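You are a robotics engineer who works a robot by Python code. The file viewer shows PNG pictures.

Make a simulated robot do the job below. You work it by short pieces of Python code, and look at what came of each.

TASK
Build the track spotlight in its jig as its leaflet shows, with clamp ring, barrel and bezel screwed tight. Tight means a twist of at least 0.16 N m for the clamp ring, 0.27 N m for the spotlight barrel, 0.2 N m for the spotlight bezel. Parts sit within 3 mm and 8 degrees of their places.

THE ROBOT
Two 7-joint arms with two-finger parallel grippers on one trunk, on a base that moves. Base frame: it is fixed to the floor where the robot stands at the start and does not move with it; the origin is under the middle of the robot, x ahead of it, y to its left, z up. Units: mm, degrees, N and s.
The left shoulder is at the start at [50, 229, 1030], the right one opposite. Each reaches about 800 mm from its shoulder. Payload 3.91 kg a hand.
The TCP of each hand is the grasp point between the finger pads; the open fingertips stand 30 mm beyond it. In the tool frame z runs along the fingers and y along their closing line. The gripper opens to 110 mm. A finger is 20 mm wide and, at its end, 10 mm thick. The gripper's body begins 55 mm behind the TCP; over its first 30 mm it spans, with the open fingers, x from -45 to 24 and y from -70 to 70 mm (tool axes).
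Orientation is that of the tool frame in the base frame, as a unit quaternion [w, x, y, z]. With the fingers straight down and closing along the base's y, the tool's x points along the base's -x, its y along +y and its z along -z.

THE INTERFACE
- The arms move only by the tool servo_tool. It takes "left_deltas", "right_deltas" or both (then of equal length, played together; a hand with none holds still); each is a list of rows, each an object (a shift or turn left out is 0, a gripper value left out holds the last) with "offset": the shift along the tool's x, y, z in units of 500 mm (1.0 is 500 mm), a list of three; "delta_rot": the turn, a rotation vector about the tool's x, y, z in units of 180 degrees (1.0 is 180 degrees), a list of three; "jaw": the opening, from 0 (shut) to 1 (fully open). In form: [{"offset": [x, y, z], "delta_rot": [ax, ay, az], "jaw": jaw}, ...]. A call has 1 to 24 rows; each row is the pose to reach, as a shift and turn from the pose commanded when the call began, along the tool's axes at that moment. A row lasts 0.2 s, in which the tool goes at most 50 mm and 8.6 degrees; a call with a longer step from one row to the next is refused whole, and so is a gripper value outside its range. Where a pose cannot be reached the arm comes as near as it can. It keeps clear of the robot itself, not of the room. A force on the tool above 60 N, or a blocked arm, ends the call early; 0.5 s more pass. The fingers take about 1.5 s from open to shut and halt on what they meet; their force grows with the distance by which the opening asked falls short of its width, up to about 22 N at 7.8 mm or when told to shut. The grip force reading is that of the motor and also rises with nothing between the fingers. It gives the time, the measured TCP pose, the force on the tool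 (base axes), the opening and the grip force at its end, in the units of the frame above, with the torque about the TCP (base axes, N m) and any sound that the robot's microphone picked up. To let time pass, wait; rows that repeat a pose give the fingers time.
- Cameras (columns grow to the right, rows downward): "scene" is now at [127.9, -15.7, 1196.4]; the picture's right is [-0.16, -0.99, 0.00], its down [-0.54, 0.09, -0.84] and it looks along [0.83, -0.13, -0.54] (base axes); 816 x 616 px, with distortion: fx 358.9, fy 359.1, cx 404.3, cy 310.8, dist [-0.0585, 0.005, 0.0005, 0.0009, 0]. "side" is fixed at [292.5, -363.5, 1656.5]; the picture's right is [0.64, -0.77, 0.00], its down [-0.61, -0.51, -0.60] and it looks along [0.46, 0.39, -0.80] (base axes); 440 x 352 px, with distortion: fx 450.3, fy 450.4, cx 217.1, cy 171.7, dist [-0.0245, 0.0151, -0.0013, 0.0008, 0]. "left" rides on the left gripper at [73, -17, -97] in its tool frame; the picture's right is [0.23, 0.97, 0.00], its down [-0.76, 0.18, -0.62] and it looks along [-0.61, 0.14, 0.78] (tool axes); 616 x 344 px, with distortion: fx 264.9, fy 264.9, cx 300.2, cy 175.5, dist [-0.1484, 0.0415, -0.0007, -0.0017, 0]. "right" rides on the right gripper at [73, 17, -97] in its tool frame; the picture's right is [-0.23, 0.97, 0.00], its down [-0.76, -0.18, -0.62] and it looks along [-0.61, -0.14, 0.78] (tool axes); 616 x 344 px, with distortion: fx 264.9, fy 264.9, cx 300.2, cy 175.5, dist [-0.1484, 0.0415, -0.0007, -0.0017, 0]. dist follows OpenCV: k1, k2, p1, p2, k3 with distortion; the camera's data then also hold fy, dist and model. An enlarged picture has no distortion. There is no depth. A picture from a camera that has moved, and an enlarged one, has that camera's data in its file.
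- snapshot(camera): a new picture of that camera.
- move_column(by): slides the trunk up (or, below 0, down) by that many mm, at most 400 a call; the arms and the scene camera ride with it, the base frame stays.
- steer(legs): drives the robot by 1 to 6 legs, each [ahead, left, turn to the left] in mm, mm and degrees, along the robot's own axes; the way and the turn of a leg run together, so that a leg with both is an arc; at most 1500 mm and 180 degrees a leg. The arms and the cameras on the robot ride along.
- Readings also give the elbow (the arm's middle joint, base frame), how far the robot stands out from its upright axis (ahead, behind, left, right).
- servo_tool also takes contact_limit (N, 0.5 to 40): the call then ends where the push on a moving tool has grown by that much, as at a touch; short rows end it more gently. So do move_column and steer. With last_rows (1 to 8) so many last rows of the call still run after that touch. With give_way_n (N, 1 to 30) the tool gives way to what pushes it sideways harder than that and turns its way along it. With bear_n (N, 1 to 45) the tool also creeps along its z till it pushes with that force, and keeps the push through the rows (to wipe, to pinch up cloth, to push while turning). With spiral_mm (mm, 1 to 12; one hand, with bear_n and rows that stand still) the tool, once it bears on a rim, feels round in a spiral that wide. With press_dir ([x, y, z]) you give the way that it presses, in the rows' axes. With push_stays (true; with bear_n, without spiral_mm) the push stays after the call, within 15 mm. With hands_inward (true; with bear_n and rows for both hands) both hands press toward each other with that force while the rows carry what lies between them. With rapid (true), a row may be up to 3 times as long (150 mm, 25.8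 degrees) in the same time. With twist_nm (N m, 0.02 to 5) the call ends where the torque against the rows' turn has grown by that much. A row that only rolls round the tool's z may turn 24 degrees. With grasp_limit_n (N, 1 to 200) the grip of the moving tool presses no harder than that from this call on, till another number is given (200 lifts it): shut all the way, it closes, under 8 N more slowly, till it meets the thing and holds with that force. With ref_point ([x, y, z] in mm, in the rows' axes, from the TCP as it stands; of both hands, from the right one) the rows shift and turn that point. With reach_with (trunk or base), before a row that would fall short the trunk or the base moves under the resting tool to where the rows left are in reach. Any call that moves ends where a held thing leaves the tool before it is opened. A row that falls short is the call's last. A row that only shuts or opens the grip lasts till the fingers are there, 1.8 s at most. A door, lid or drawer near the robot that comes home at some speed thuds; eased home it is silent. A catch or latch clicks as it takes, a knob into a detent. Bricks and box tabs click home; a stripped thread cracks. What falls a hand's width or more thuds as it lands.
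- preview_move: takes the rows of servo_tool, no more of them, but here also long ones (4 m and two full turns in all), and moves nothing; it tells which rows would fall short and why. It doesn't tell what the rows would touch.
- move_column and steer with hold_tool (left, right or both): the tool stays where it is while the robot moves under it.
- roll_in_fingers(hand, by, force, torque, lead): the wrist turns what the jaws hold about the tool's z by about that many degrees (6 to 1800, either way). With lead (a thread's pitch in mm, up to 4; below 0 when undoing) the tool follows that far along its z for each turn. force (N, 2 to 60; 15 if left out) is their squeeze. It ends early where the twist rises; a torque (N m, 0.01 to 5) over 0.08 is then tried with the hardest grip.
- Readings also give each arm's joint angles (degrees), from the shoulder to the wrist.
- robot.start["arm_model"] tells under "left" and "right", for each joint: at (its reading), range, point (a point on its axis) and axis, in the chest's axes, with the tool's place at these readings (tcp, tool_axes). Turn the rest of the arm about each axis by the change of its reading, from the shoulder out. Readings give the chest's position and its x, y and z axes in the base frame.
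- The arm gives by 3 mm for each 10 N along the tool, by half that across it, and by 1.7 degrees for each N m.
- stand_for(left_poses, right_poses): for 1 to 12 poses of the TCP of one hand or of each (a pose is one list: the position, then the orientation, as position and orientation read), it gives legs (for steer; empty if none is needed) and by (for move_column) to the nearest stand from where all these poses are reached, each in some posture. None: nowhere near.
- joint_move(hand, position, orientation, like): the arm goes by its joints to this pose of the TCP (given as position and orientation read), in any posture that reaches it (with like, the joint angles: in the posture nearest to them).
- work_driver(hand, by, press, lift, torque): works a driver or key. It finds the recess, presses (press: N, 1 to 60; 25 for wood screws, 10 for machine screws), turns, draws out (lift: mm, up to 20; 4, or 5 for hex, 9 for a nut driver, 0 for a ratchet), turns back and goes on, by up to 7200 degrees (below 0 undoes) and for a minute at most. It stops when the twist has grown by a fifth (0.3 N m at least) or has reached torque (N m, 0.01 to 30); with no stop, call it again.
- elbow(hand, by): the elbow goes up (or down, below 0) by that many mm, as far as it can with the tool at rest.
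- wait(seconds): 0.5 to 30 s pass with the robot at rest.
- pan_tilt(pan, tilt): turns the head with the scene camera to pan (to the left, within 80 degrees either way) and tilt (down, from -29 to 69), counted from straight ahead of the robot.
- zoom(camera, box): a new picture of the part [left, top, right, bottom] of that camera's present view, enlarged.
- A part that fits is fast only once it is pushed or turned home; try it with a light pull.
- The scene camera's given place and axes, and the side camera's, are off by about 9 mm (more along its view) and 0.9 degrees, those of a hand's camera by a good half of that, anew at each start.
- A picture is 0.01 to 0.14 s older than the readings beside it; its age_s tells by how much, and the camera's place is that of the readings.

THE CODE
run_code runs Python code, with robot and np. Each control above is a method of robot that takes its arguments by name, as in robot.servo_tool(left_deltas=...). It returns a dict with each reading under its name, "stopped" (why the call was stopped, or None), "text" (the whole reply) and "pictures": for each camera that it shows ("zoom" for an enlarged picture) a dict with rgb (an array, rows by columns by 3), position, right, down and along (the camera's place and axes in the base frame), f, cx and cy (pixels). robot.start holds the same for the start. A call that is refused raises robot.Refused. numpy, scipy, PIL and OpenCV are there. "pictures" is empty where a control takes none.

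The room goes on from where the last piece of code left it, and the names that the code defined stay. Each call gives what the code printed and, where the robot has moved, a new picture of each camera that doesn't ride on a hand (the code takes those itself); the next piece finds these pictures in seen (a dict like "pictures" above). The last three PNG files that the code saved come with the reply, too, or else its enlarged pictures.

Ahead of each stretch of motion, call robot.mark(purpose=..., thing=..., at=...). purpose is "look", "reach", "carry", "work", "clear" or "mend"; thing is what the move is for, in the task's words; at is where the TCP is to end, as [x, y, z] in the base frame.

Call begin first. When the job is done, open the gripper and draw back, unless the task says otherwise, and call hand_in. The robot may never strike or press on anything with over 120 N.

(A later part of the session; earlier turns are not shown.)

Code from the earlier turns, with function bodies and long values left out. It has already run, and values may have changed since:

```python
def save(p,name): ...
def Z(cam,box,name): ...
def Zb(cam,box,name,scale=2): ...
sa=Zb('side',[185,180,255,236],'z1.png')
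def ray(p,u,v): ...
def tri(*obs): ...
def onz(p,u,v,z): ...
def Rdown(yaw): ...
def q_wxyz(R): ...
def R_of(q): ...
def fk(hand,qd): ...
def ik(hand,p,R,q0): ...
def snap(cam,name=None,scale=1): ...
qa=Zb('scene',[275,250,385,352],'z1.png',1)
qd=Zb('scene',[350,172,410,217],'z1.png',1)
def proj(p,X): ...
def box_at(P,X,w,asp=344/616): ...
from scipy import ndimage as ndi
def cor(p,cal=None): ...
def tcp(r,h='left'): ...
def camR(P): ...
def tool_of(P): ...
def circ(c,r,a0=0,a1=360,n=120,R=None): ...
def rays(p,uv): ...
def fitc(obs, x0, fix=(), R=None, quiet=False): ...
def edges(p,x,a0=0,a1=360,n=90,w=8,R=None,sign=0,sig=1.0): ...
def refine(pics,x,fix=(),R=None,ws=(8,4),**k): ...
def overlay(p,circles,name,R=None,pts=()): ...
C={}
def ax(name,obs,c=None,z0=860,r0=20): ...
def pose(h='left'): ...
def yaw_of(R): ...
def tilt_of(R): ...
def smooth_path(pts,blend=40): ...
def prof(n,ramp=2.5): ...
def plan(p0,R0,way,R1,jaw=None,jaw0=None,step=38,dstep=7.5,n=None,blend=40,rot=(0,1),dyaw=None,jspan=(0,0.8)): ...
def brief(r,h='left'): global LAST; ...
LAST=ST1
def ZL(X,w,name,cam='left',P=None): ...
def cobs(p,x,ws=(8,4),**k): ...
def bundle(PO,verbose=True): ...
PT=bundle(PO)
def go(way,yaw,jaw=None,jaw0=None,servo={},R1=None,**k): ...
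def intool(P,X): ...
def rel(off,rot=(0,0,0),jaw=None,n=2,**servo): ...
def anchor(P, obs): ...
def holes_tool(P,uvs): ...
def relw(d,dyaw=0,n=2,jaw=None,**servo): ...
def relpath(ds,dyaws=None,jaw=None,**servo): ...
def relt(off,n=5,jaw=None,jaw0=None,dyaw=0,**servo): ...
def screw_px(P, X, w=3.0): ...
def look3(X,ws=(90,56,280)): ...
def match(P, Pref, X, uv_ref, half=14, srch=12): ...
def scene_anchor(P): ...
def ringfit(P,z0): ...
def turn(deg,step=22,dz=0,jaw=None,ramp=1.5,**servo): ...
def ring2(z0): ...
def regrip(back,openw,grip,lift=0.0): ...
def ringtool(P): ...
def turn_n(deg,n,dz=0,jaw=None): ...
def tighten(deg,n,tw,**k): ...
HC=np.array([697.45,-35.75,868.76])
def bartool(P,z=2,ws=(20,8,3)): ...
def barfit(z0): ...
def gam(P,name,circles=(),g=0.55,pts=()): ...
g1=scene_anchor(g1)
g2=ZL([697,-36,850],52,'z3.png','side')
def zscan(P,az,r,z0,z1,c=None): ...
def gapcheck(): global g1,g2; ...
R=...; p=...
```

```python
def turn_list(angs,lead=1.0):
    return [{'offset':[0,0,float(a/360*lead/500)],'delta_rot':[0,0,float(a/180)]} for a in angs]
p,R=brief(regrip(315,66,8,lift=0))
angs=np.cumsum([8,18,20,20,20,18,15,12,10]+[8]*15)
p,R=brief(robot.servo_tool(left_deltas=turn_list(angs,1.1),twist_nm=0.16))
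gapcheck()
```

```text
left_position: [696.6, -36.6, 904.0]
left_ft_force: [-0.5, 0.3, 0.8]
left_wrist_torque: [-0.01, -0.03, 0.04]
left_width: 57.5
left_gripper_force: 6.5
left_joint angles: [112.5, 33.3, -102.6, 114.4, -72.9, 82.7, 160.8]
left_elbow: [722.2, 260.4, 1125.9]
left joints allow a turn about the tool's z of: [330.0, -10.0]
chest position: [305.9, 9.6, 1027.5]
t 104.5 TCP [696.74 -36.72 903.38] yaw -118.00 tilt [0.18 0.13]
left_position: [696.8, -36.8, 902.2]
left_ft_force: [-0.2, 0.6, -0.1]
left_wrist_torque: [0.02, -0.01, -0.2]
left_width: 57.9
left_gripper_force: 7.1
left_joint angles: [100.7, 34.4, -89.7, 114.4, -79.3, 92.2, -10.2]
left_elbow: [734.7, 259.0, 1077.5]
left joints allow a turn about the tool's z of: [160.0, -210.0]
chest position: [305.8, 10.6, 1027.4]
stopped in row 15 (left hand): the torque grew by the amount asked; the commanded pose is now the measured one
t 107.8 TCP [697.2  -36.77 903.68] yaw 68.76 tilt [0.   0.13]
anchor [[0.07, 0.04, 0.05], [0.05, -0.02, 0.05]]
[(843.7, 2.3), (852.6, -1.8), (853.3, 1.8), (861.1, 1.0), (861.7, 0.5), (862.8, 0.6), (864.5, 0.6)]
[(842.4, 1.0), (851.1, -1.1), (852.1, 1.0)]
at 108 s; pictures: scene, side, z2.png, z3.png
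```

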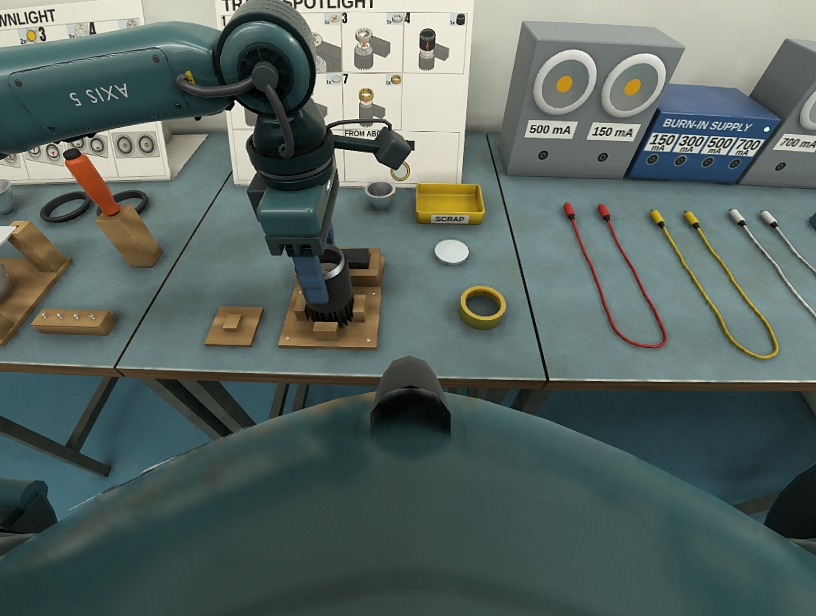

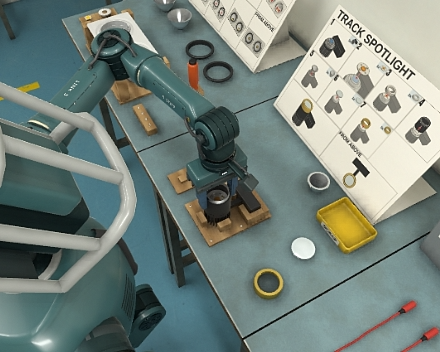

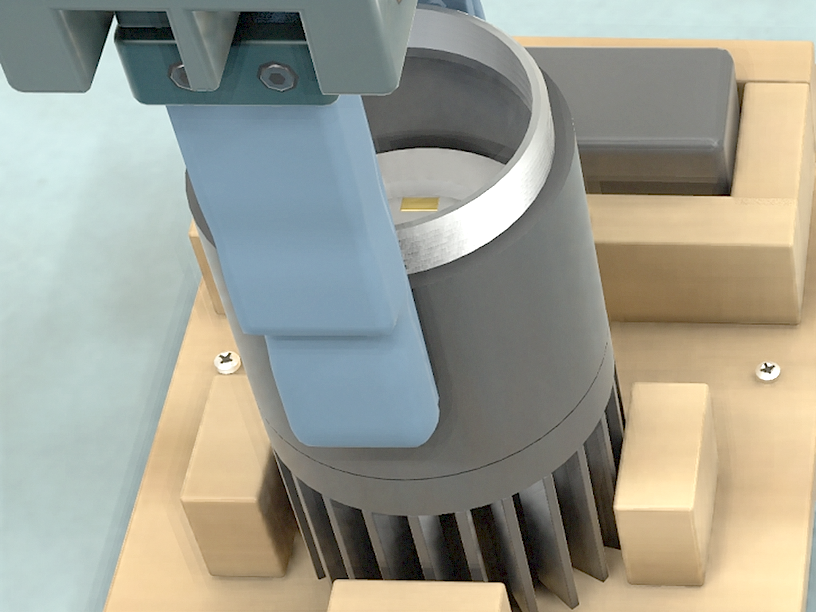

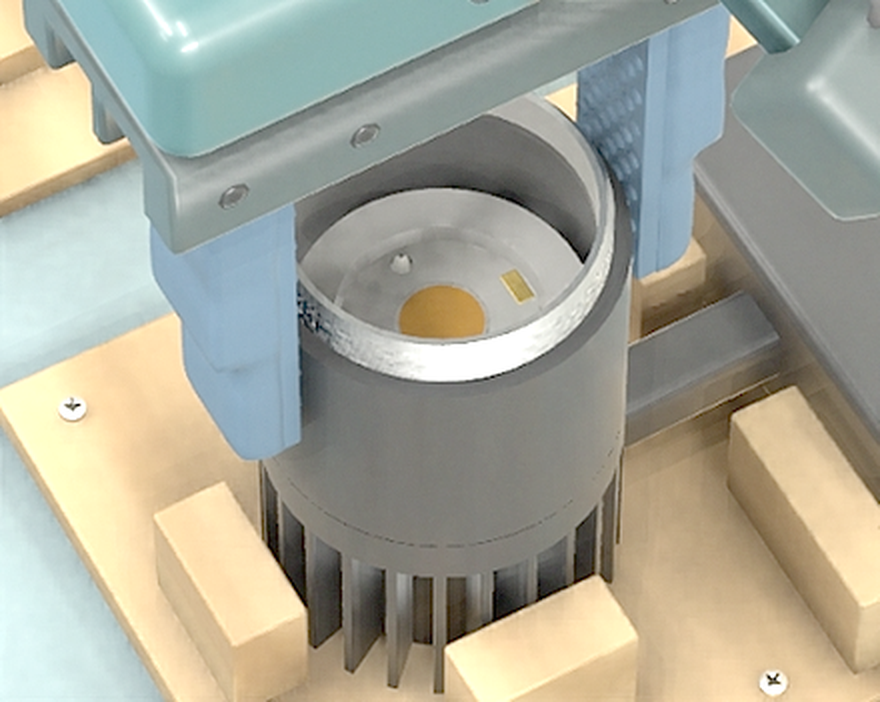

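```python
rows=turn_n(9,18,jaw=0)
r=robot.servo_tool(left_deltas=rows,twist_nm=0.6,grasp_limit_n=11); p,R=brief(r)
gapcheck()
```

```text
left_position: [696.6, -36.8, 902.2]
left_ft_force: [0.3, 0.8, -0.1]
left_wrist_torque: [-0.04, -0.01, 0.23]
left_width: 57.5
left_gripper_force: 10.2
left_joint angles: [100.2, 34.5, -89.0, 114.5, -79.6, 92.5, -18.3]
left_elbow: [734.0, 259.9, 1074.2]
left joints allow a turn about the tool's z of: [150.0, -190.0]
chest position: [305.8, 10.6, 1027.5]
t 111.7 TCP [696.55 -36.7  902.55] yaw 60.48 tilt [-0.13 -0.24]
anchor [[-0.01, 0.04, -0.02], [-0.02, -0.03, -0.02]]
[(844.3, 3.4), (853.2, -3.1), (853.6, 3.3), (864.7, 0.4)]
[(844.4, 1.5), (852.9, -0.6), (853.9, 0.9)]
at 112 s; pictures: scene, side, z2.png, z3.png
```

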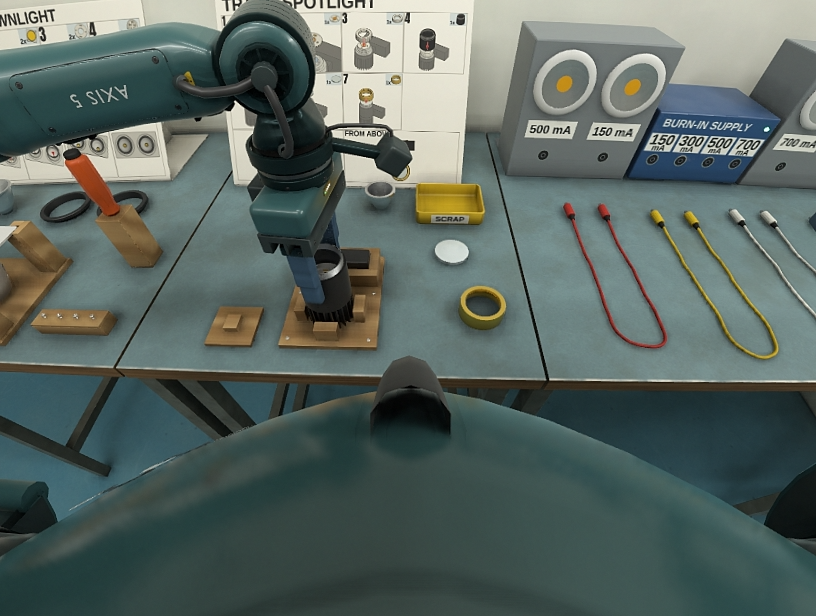

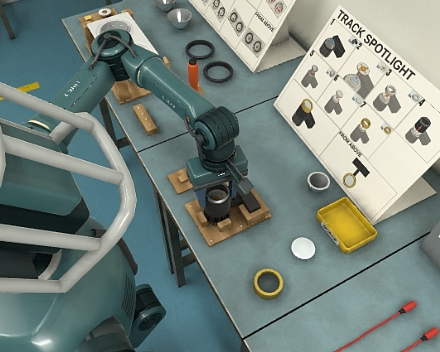

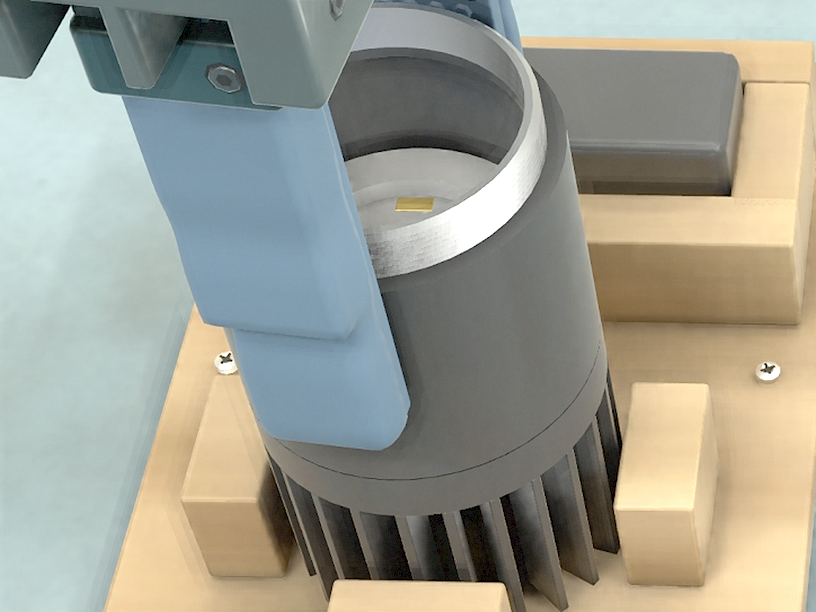

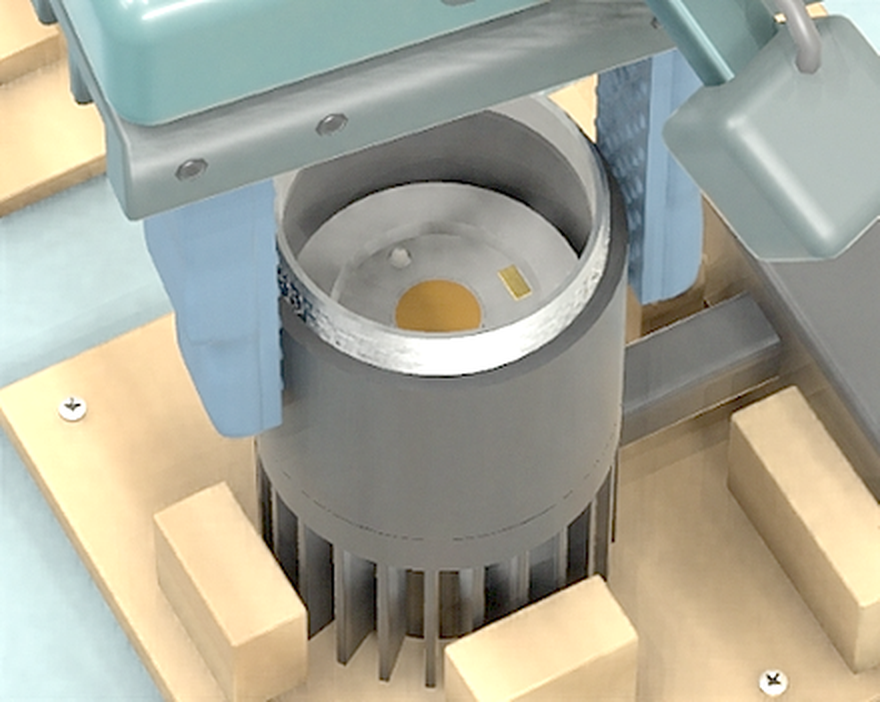

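```python
h0=ZL(p+R.apply([3,0,20]),340,'z1.png')
r=robot.servo_tool(left_deltas=turn_n(10,20,jaw=0),twist_nm=0.15,grasp_limit_n=13); p,R=brief(r)
h1=ZL(p+R.apply([3,0,20]),340,'z2.png')
```

```text
left_position: [696.6, -36.7, 902.4]
left_ft_force: [-4.1, -1.3, 0.2]
left_wrist_torque: [0.01, 0.0, 0.27]
left_width: 56.7
left_gripper_force: 11.5
left_joint angles: [99.5, 34.5, -88.2, 114.4, -79.8, 93.1, -28.2]
left_elbow: [735.7, 261.4, 1071.8]
left joints allow a turn about the tool's z of: [140.0, -200.0]
chest position: [305.6, 10.5, 1027.5]
t 116.2 TCP [696.67 -36.01 902.2 ] yaw 50.67 tilt [-0.27 -0.21]
at 116 s; pictures: scene, side, z1.png, z2.png
```

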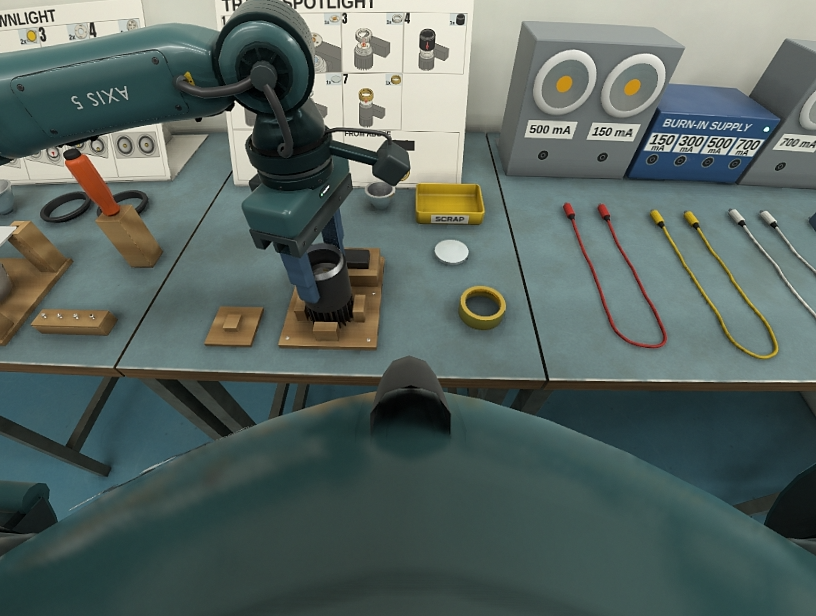

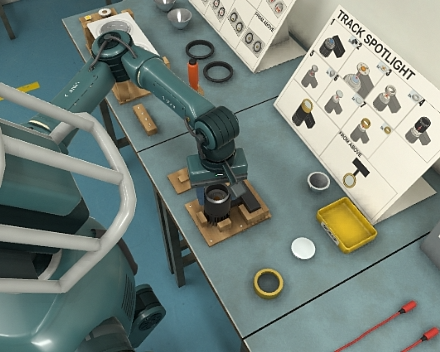

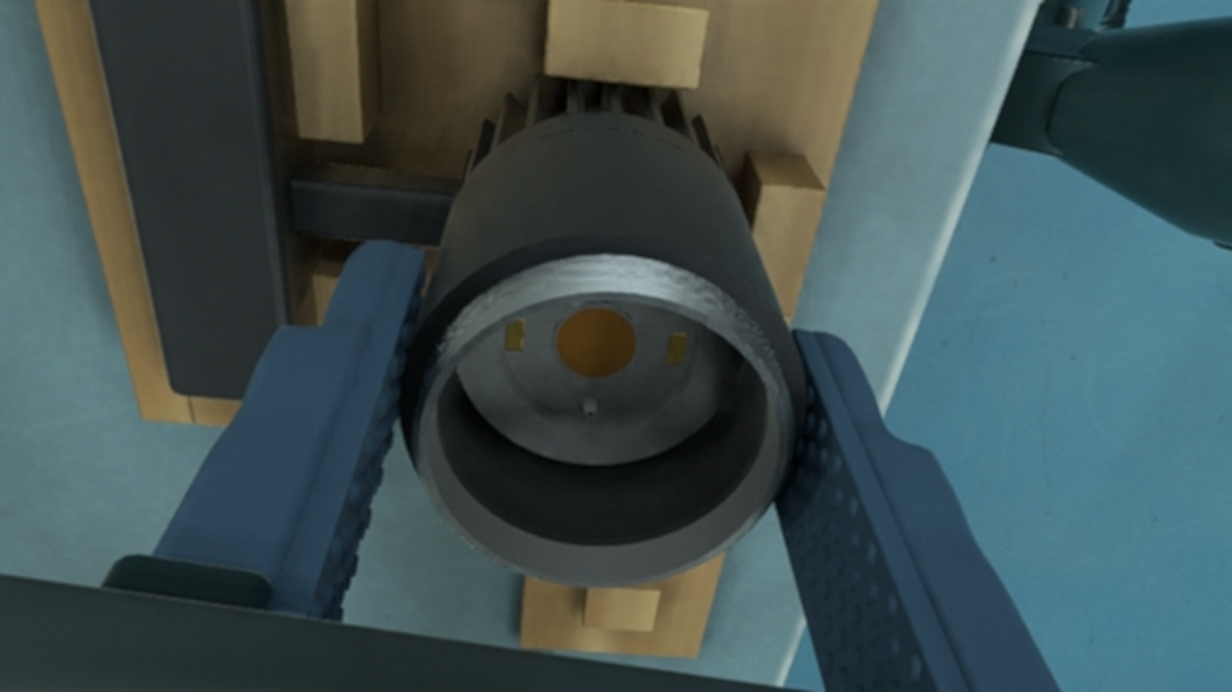

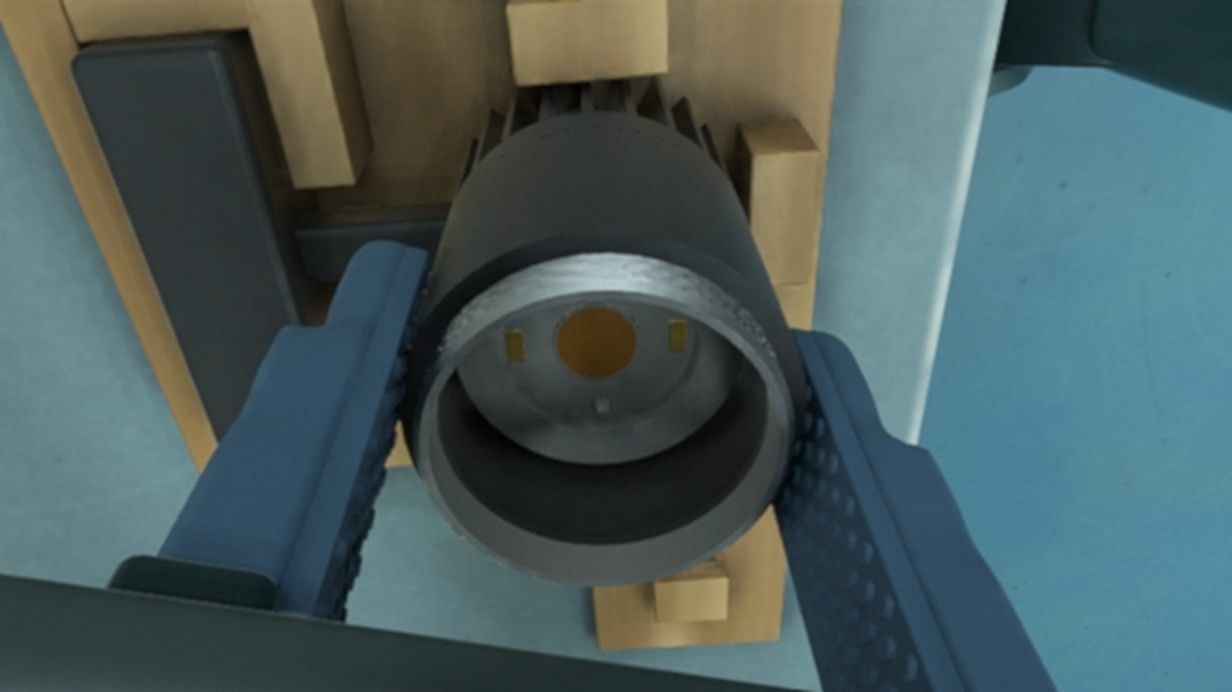

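```python
rows=turn_n(6,12,jaw=0)
off=Rdown(yaw_of(R)).inv().apply([-0.4,-0.1,0])
for i,row in enumerate(rows): row['offset']=[float(x)/500*min(1,(i+1)/4) for x in off]
r=robot.servo_tool(left_deltas=rows,twist_nm=0.15,grasp_limit_n=18); p,R=brief(r)
gapcheck()
```

```text
left_position: [696.5, -36.6, 902.4]
left_ft_force: [-0.7, 0.2, 0.0]
left_wrist_torque: [0.0, 0.0, 0.4]
left_width: 56.5
left_gripper_force: 17.0
left_joint angles: [99.1, 34.5, -87.8, 114.4, -80.0, 93.4, -33.8]
left_elbow: [737.1, 260.8, 1069.2]
left joints allow a turn about the tool's z of: [130.0, -210.0]
chest position: [305.8, 10.5, 1027.5]
t 120.8 TCP [696.22 -35.75 902.75] yaw 44.91 tilt [-0.28 -0.14]
anchor [[-0.03, 0.02, -0.03]]
[(844.2, 3.5), (853.1, -2.9), (853.6, 3.0)]
[(844.4, 1.6), (845.2, -0.4), (852.9, -0.4), (853.9, 0.7)]
at 121 s; pictures: scene, side, z2.png, z3.png
```

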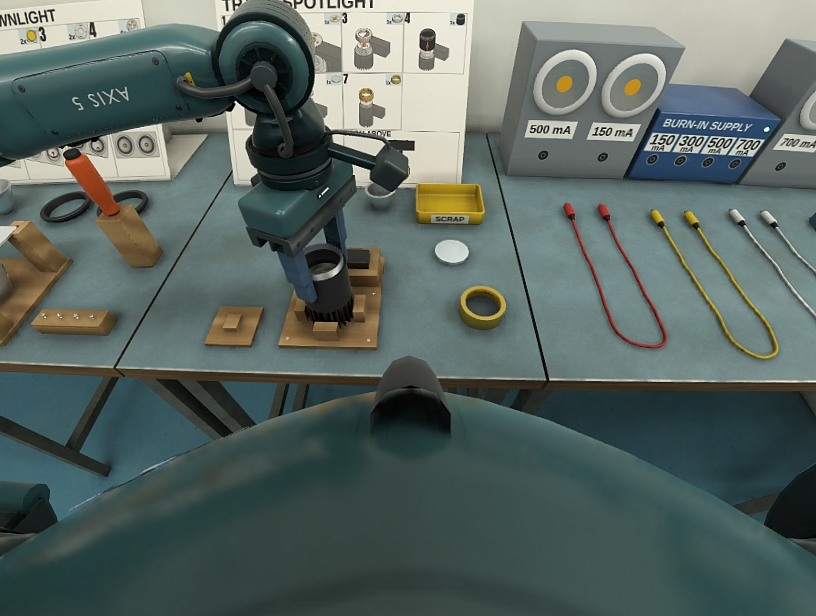

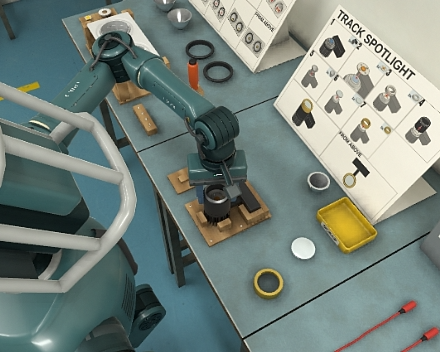

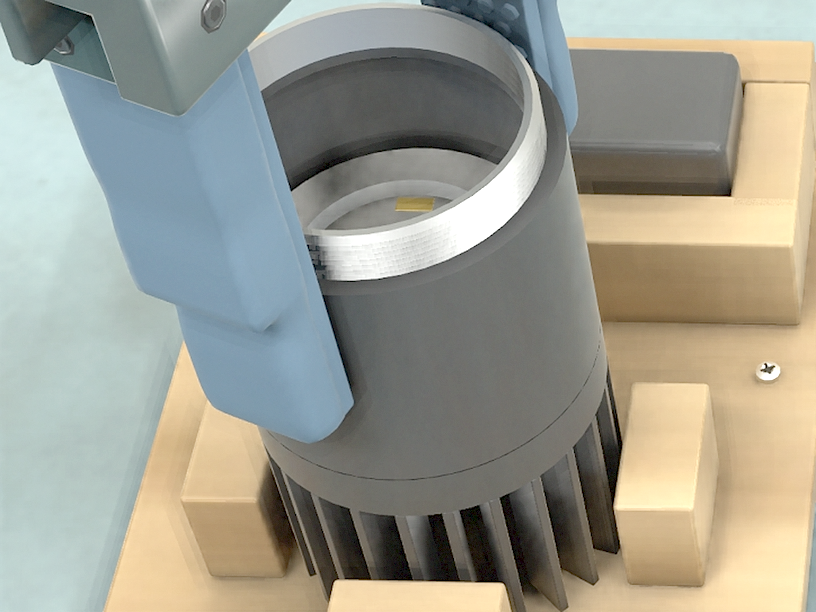

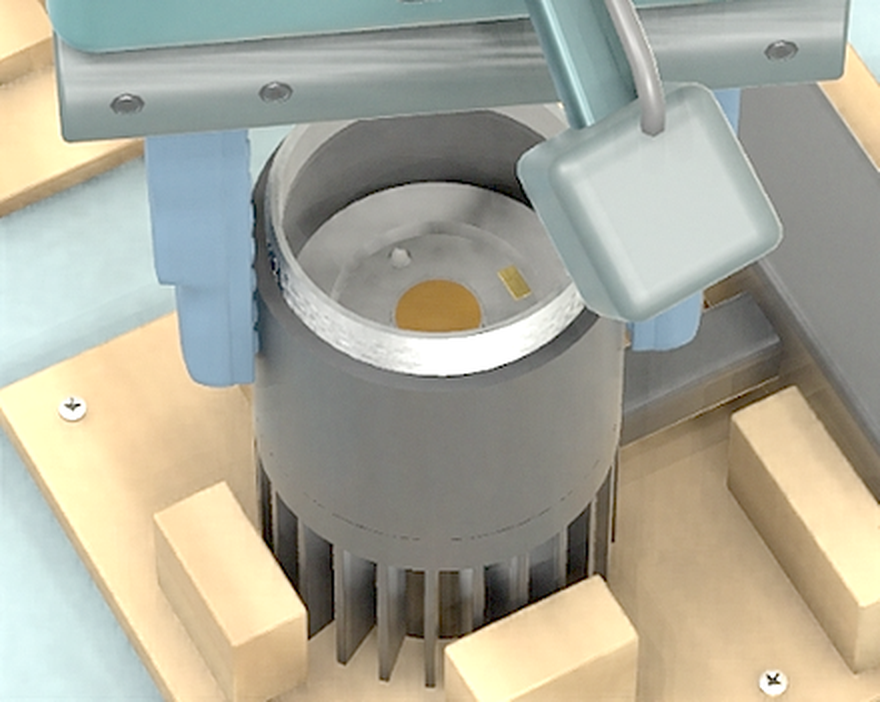

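```python
robot.mark(purpose='clear',thing='spotlight barrel',at=[696.5,-36,903])
p,R=relpath([[0,0,0]],jaw=[0.64])
FC=C['reftop'][:3].copy()
way=[[p[0],p[1],968],[FC[0],FC[1],945],[FC[0],FC[1],870]]
p0,R0=pose(); rows=plan(p0,R0,way,Rdown(25),jaw=0.58,jaw0=0.64,blend=32,step=36,rot=(0.15,0.9),jspan=(0.3,0.9))
pv=robot.preview_move(left_deltas=rows)['text']; print(pv)
assert 'every row' in pv
robot.mark(purpose='reach',thing='reflector',at=[903.7,-168.6,860])
p,R=brief(robot.servo_tool(left_deltas=rows))
n2=scene_anchor(ZL([697,-36,885],110,'z2.png','scene')); n3=ZL([697,-36,885],64,'z3.png','side'); n4=ZL(FC,230,'z1.png')
```

```text
left_position: [696.5, -36.6, 902.4]
left_ft_force: [0.5, -0.4, 0.4]
left_mean force: [-0.06, 0.16, -0.04]
left_wrist_torque: [0.01, 0.0, -0.03]
left_width: 70.4
left_gripper_force: 0.0
left_joint angles: [99.1, 34.5, -87.8, 114.4, -80.0, 93.5, -34.8]
left_elbow: [737.1, 260.8, 1069.2]
left joints allow a turn about the tool's z of: [130.0, -210.0]
chest position: [305.8, 10.6, 1027.5]
t 121.4 TCP [697.81 -36.15 902.95] yaw 43.89 tilt [-0.07 -0.19]
every row is in reach
left_position: [902.8, -167.5, 870.4]
left_ft_force: [-0.1, 1.0, -0.1]
left_wrist_torque: [0.01, 0.01, 0.03]
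left_width: 64.5
left_gripper_force: 0.0
left_joint angles: [93.5, -4.1, -90.9, 27.5, -87.3, 92.6, -102.3]
left_elbow: [706.4, 61.2, 1045.3]
left joints allow a turn about the tool's z of: [70.0, -270.0]
chest position: [305.7, 11.3, 1026.3]
t 124.6 TCP [ 903.45 -167.64  869.09] yaw 25.22 tilt [-0.15  0.05]
anchor [[0.03, -0.18, 0.02]]
at 125 s; pictures: scene, side, z2.png, z3.png, z1.png
```

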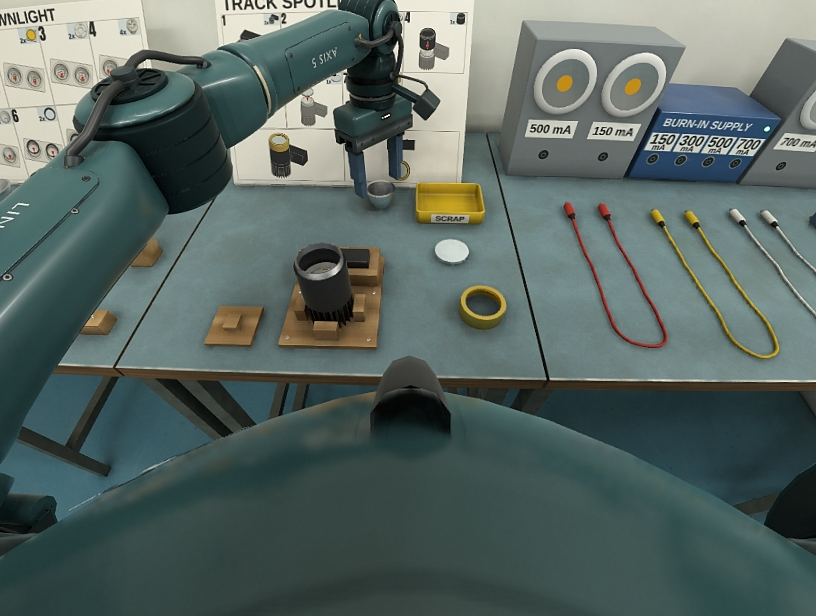

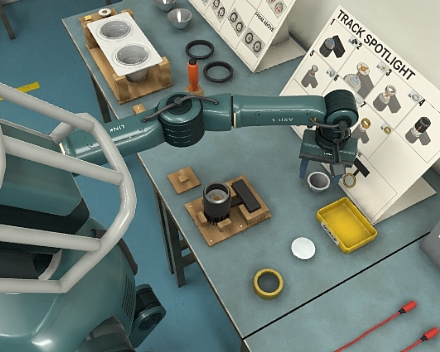

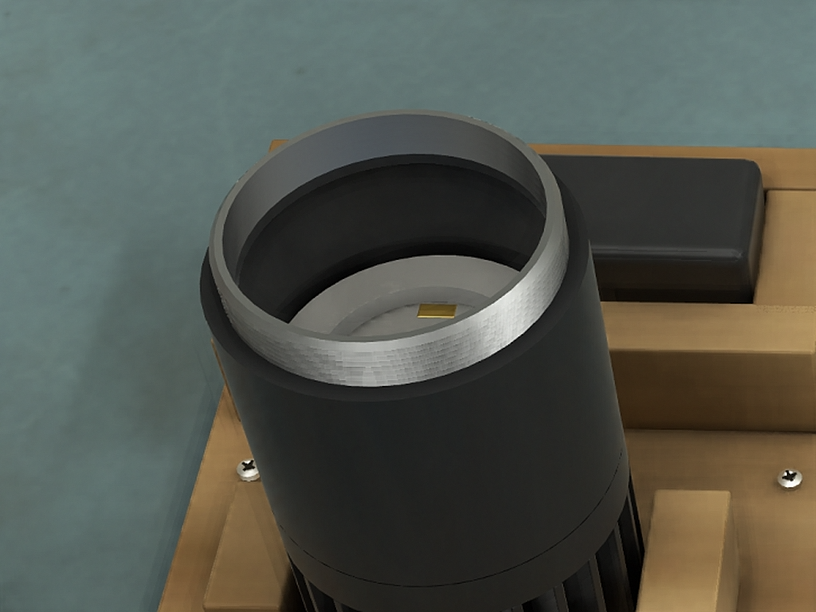

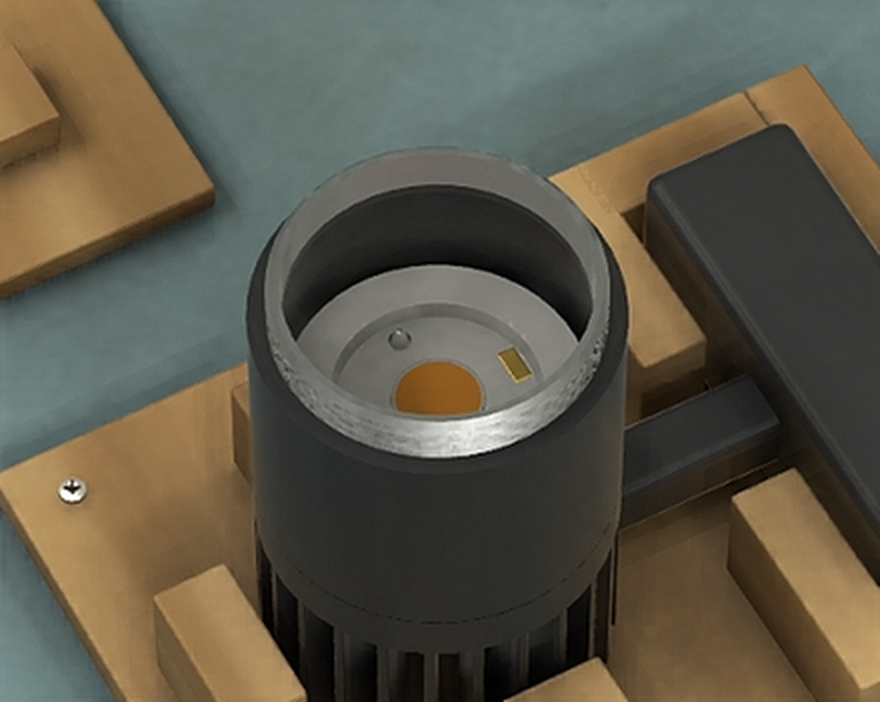

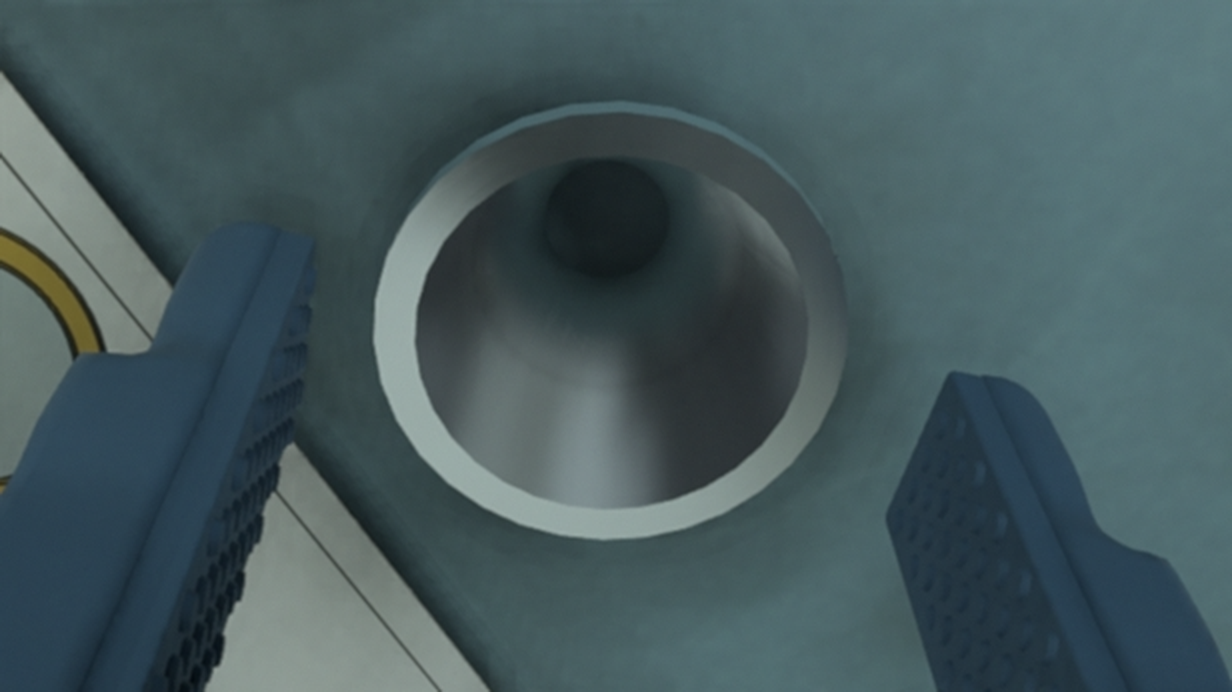

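```python
BT,e=refine([n2,n3],np.r_[697.3,-35.6,902.8,23.65],ws=(8,4,3),sign=1); print('barrel mouth',BT,e)
BN,e=refine([(n2,115,245),(n3,150,285)],np.r_[BT[:2],895,26.3],fix=(3,),ws=(8,4,3),sign=-1); print('neck foot',BN,e)
k2=ZL(FC,70,'z2.png','scene'); k3=ZL(FC,56,'z3.png','side')
ri,e=refine([k2,k3],np.r_[FC,21.1],ws=(10,5,3)); print('inner fixed cams',ri,e)
ro,e=refine([k2,k3],np.r_[ri[:3],25.4],fix=(0,1,2),ws=(5,3)); print('outer',ro,e)
for P in (k2,k3,qd):
    print(refine([P],ri,fix=(2,),ws=(4,3)))
yi,e=refine([n4],ri,fix=(2,),ws=(16,6,3)); print('hand fix z',yi,e,intool(n4,yi))
yi2,e=refine([n4],np.r_[yi[:3],ri[3]],fix=(3,),ws=(4,3)); print('hand fix r',yi2,e,intool(n4,yi2))
yo,e=refine([n4],np.r_[yi2[:3],25.4],fix=(0,1,2),ws=(3,2)); print(yo,e)
tp,tR=tool_of(n4)
fb,e=fitc([(n4,[(612,101),(520,117),(700,117)])],yo,fix=(0,1,3)); print('flange bottom',fb,e)
tips=tp+tR.apply([[9.55,32.9,29.8],[9.55,-32.9,29.8]])
overlay(n4,[yi2,yo],'z1.png',pts=tips); overlay(k2,[ri,ro],'z2.png',pts=tips); overlay(k3,[ri,ro],'z3.png',pts=tips)
```

```text
barrel mouth [698.29 -36.01 901.95  24.22] 0.201
neck foot [697.68 -35.71 895.6   26.3 ] 0.073
inner fixed cams [ 903.27 -168.43  833.9    21.07] 0.054
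outer [ 903.27 -168.43  833.9    25.36] 0.055
(array([ 903.33, -168.37,  833.9 ,   21.07]), 0.035)
(array([ 903.22, -168.49,  833.9 ,   21.07]), 0.023)
(array([ 903.23, -168.58,  833.9 ,   21.08]), 0.042)
hand fix z [ 902.49 -169.64  833.9    20.96] 0.038 [ 1.65 -1.46 35.19]
hand fix r [ 902.77 -169.4   833.23   21.07] 0.038 [ 1.3  -1.37 35.86]
[ 902.77 -169.4   833.23   25.44] 0.052
flange bottom [ 902.77 -169.4   830.21   25.44] 0.077
at 125 s; pictures: z1.png, z2.png, z3.png
```

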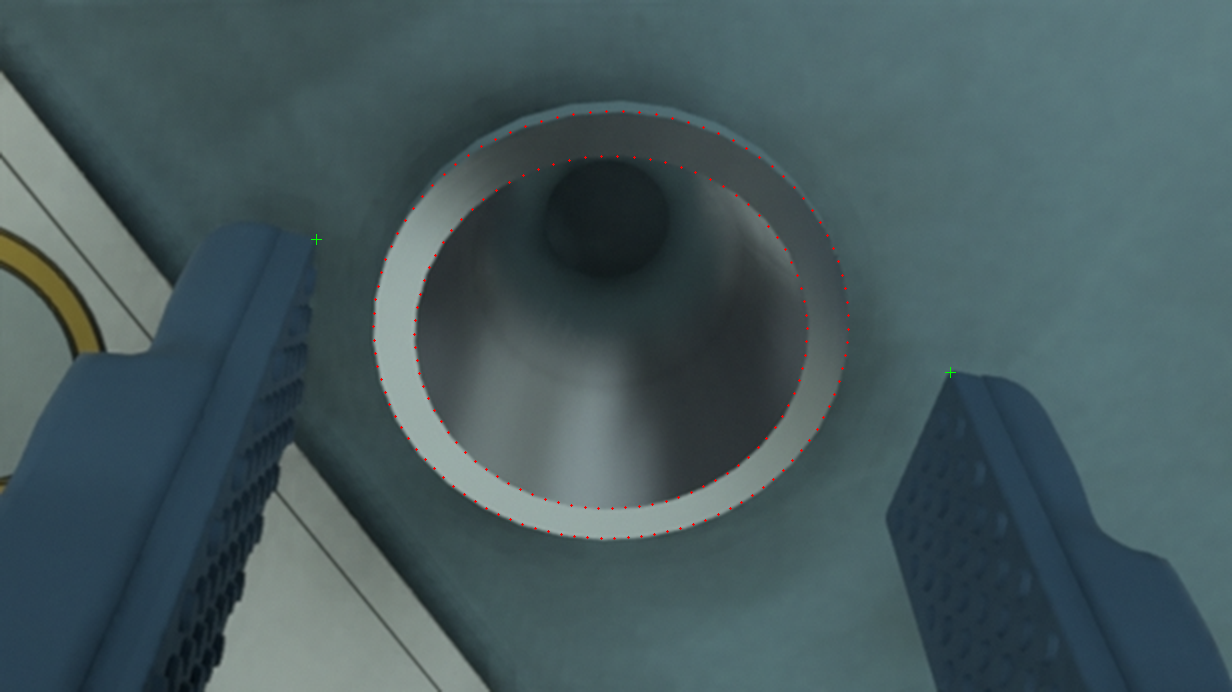

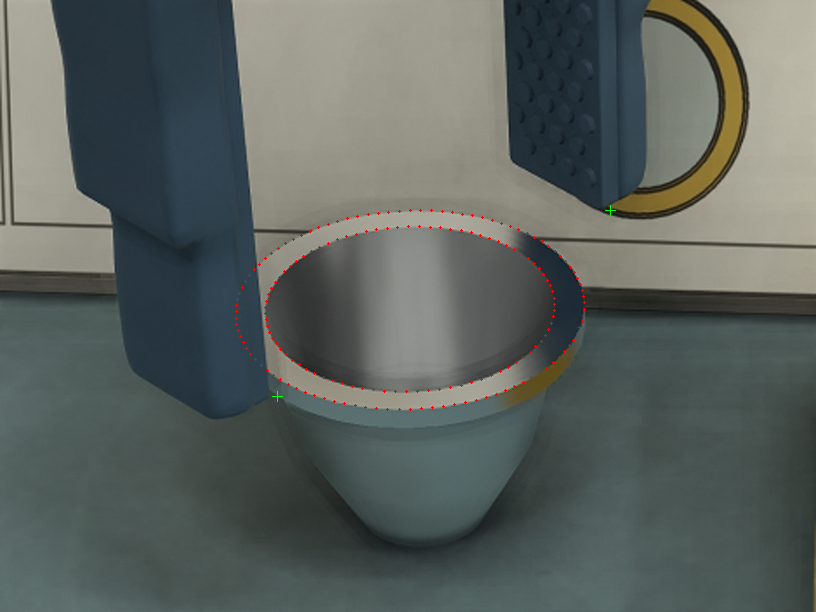

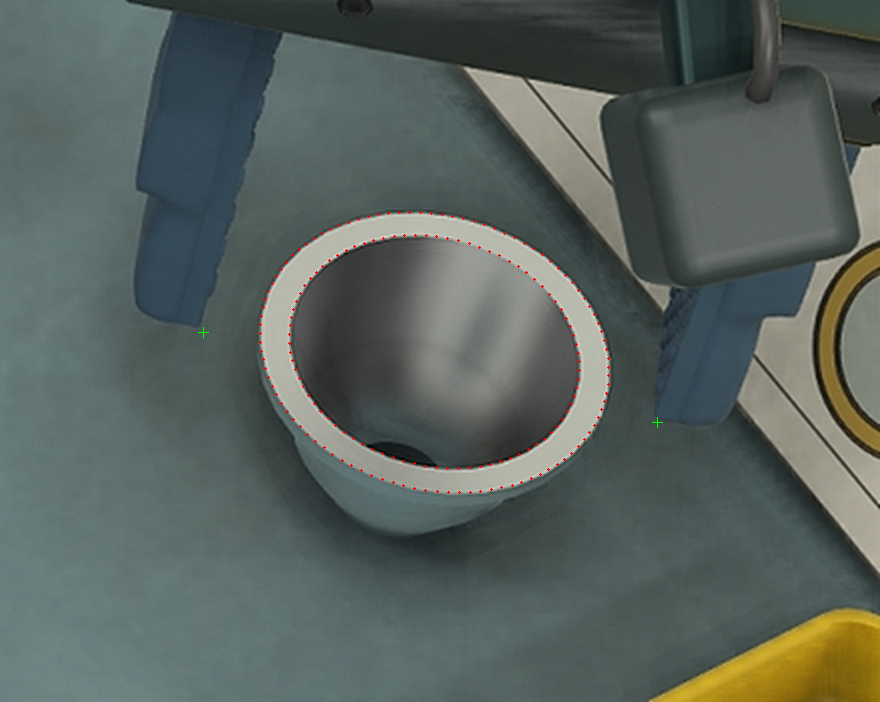

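```python
p,R=relt([1.3,-1.3,9.2],n=4,jaw=0.515,jaw0=0.58)
def reftool(P,z=26.3,ws=(14,6,3)):
    tp,tR=tool_of(P)
    y,e=refine([P],np.r_[tp+tR.apply([0,0,z]),21.04],fix=(2,),ws=ws)
    y,e=refine([P],np.r_[y[:3],21.04],fix=(3,),ws=(4,3)); print('reflector',y,e,'in tool',intool(P,y)); return y
n4=ZL(FC,230,'z1.png'); y=reftool(n4); overlay(n4,[y],'z1.png'); k2=ZL(FC,70,'z2.png','scene')
```

```text
left_position: [902.4, -169.2, 862.2]
left_ft_force: [-0.1, -0.6, 0.1]
left_wrist_torque: [0.02, -0.01, 0.01]
left_width: 56.3
left_gripper_force: 0.0
left_joint angles: [92.7, -4.1, -91.2, 28.1, -87.5, 91.8, -101.7]
left_elbow: [703.9, 58.5, 1040.0]
left joints allow a turn about the tool's z of: [70.0, -270.0]
chest position: [305.6, 11.2, 1026.3]
t 125.6 TCP [ 902.78 -169.54  860.9 ] yaw 25.19 tilt [-0.2  0. ]
reflector [ 903.78 -168.94  833.63   21.04] 0.038 in tool [-1.24  0.07 27.26]
at 126 s; pictures: scene, side, z1.png, z2.png
```

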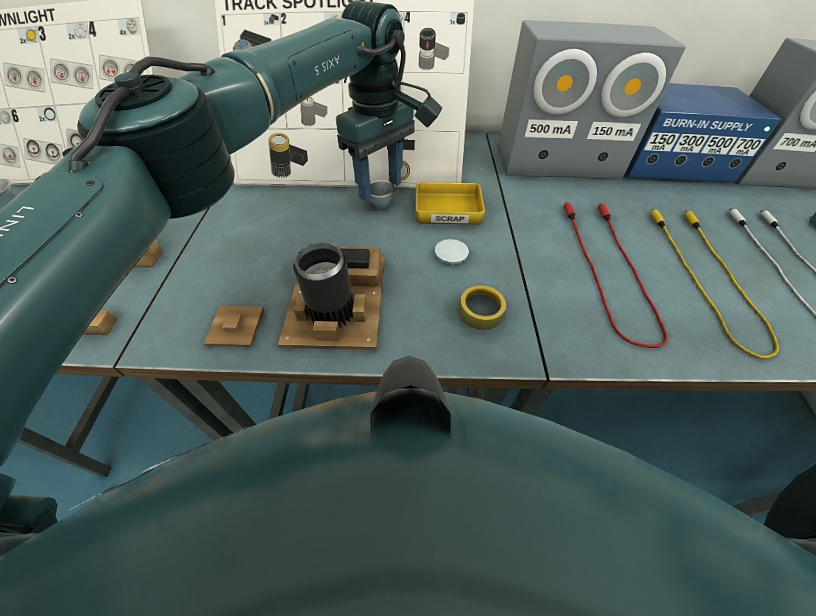

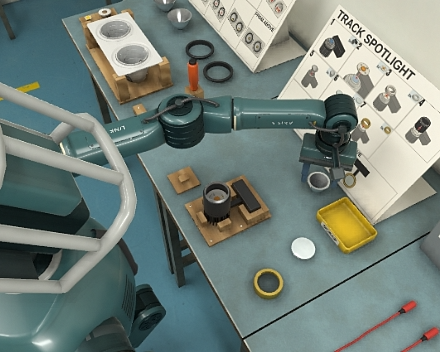

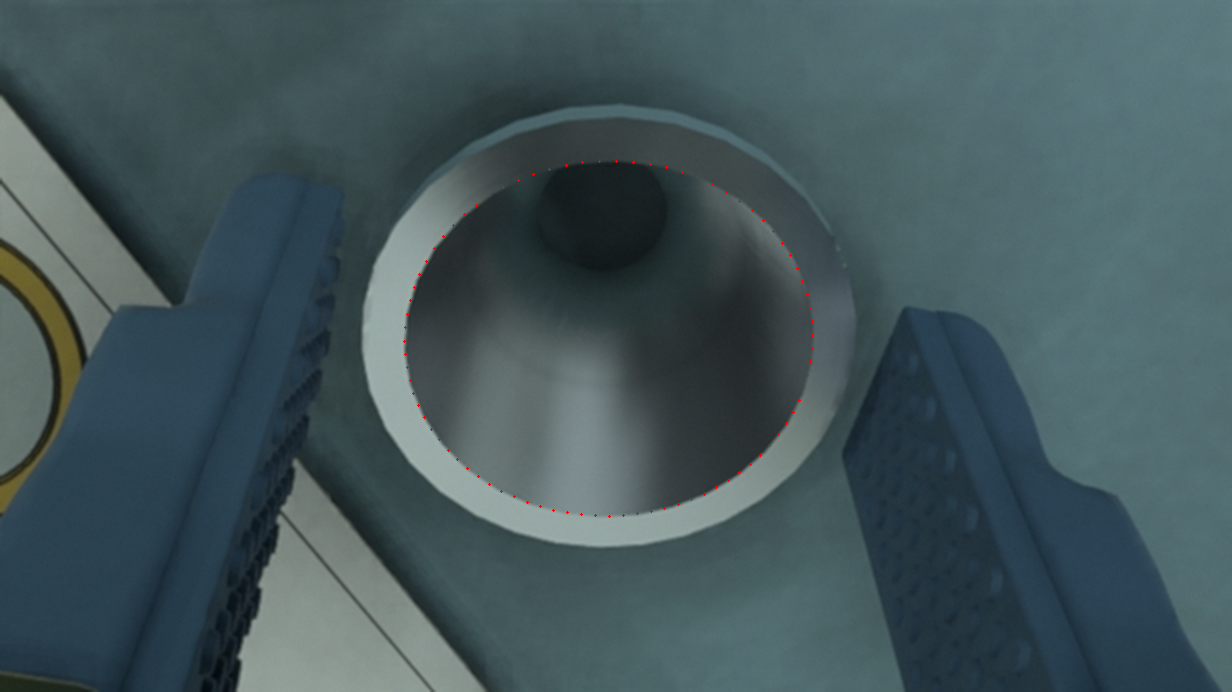

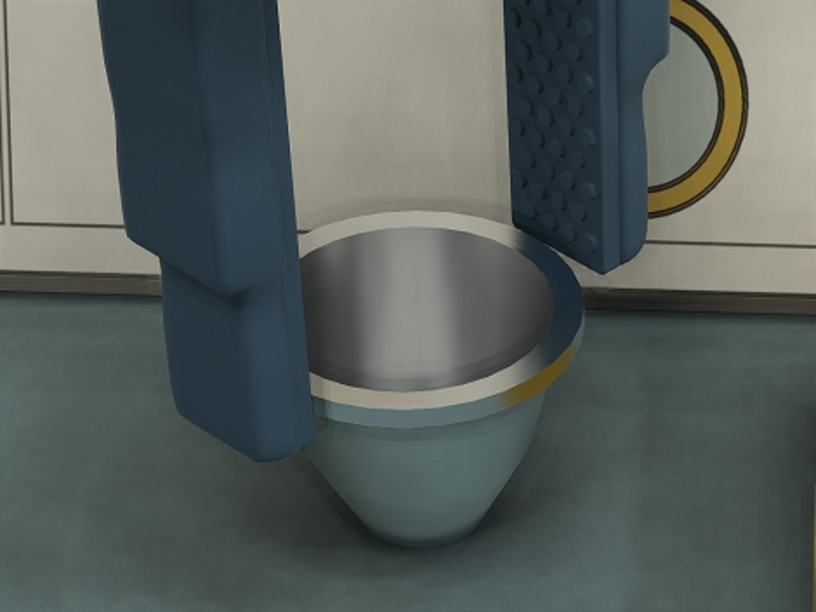

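```python
row={'offset':[-0.6/500,0,0.8/500]}
p,R=brief(robot.servo_tool(left_deltas=[row,dict(row,jaw=0)],grasp_limit_n=10))
n4=ZL(FC,230,'z1.png'); y=reftool(n4); overlay(n4,[y],'z1.png'); k2=ZL(FC,70,'z2.png','scene')
```

```text
left_position: [902.7, -170.0, 860.6]
left_ft_force: [0.1, -0.4, -0.4]
left_wrist_torque: [0.01, 0.01, -0.01]
left_width: 49.9
left_gripper_force: 8.7
left_joint angles: [92.5, -4.5, -91.2, 27.1, -87.5, 91.7, -102.2]
left_elbow: [707.2, 57.2, 1038.9]
left joints allow a turn about the tool's z of: [70.0, -270.0]
chest position: [305.6, 11.1, 1026.3]
t 126.7 TCP [ 903.41 -170.1   859.93] yaw 25.25 tilt [-0.16 -0.01]
reflector [ 903.98 -169.77  833.9    21.04] 0.032 in tool [-0.73  0.02 26.03]
at 127 s; pictures: scene, side, z1.png, z2.png
```

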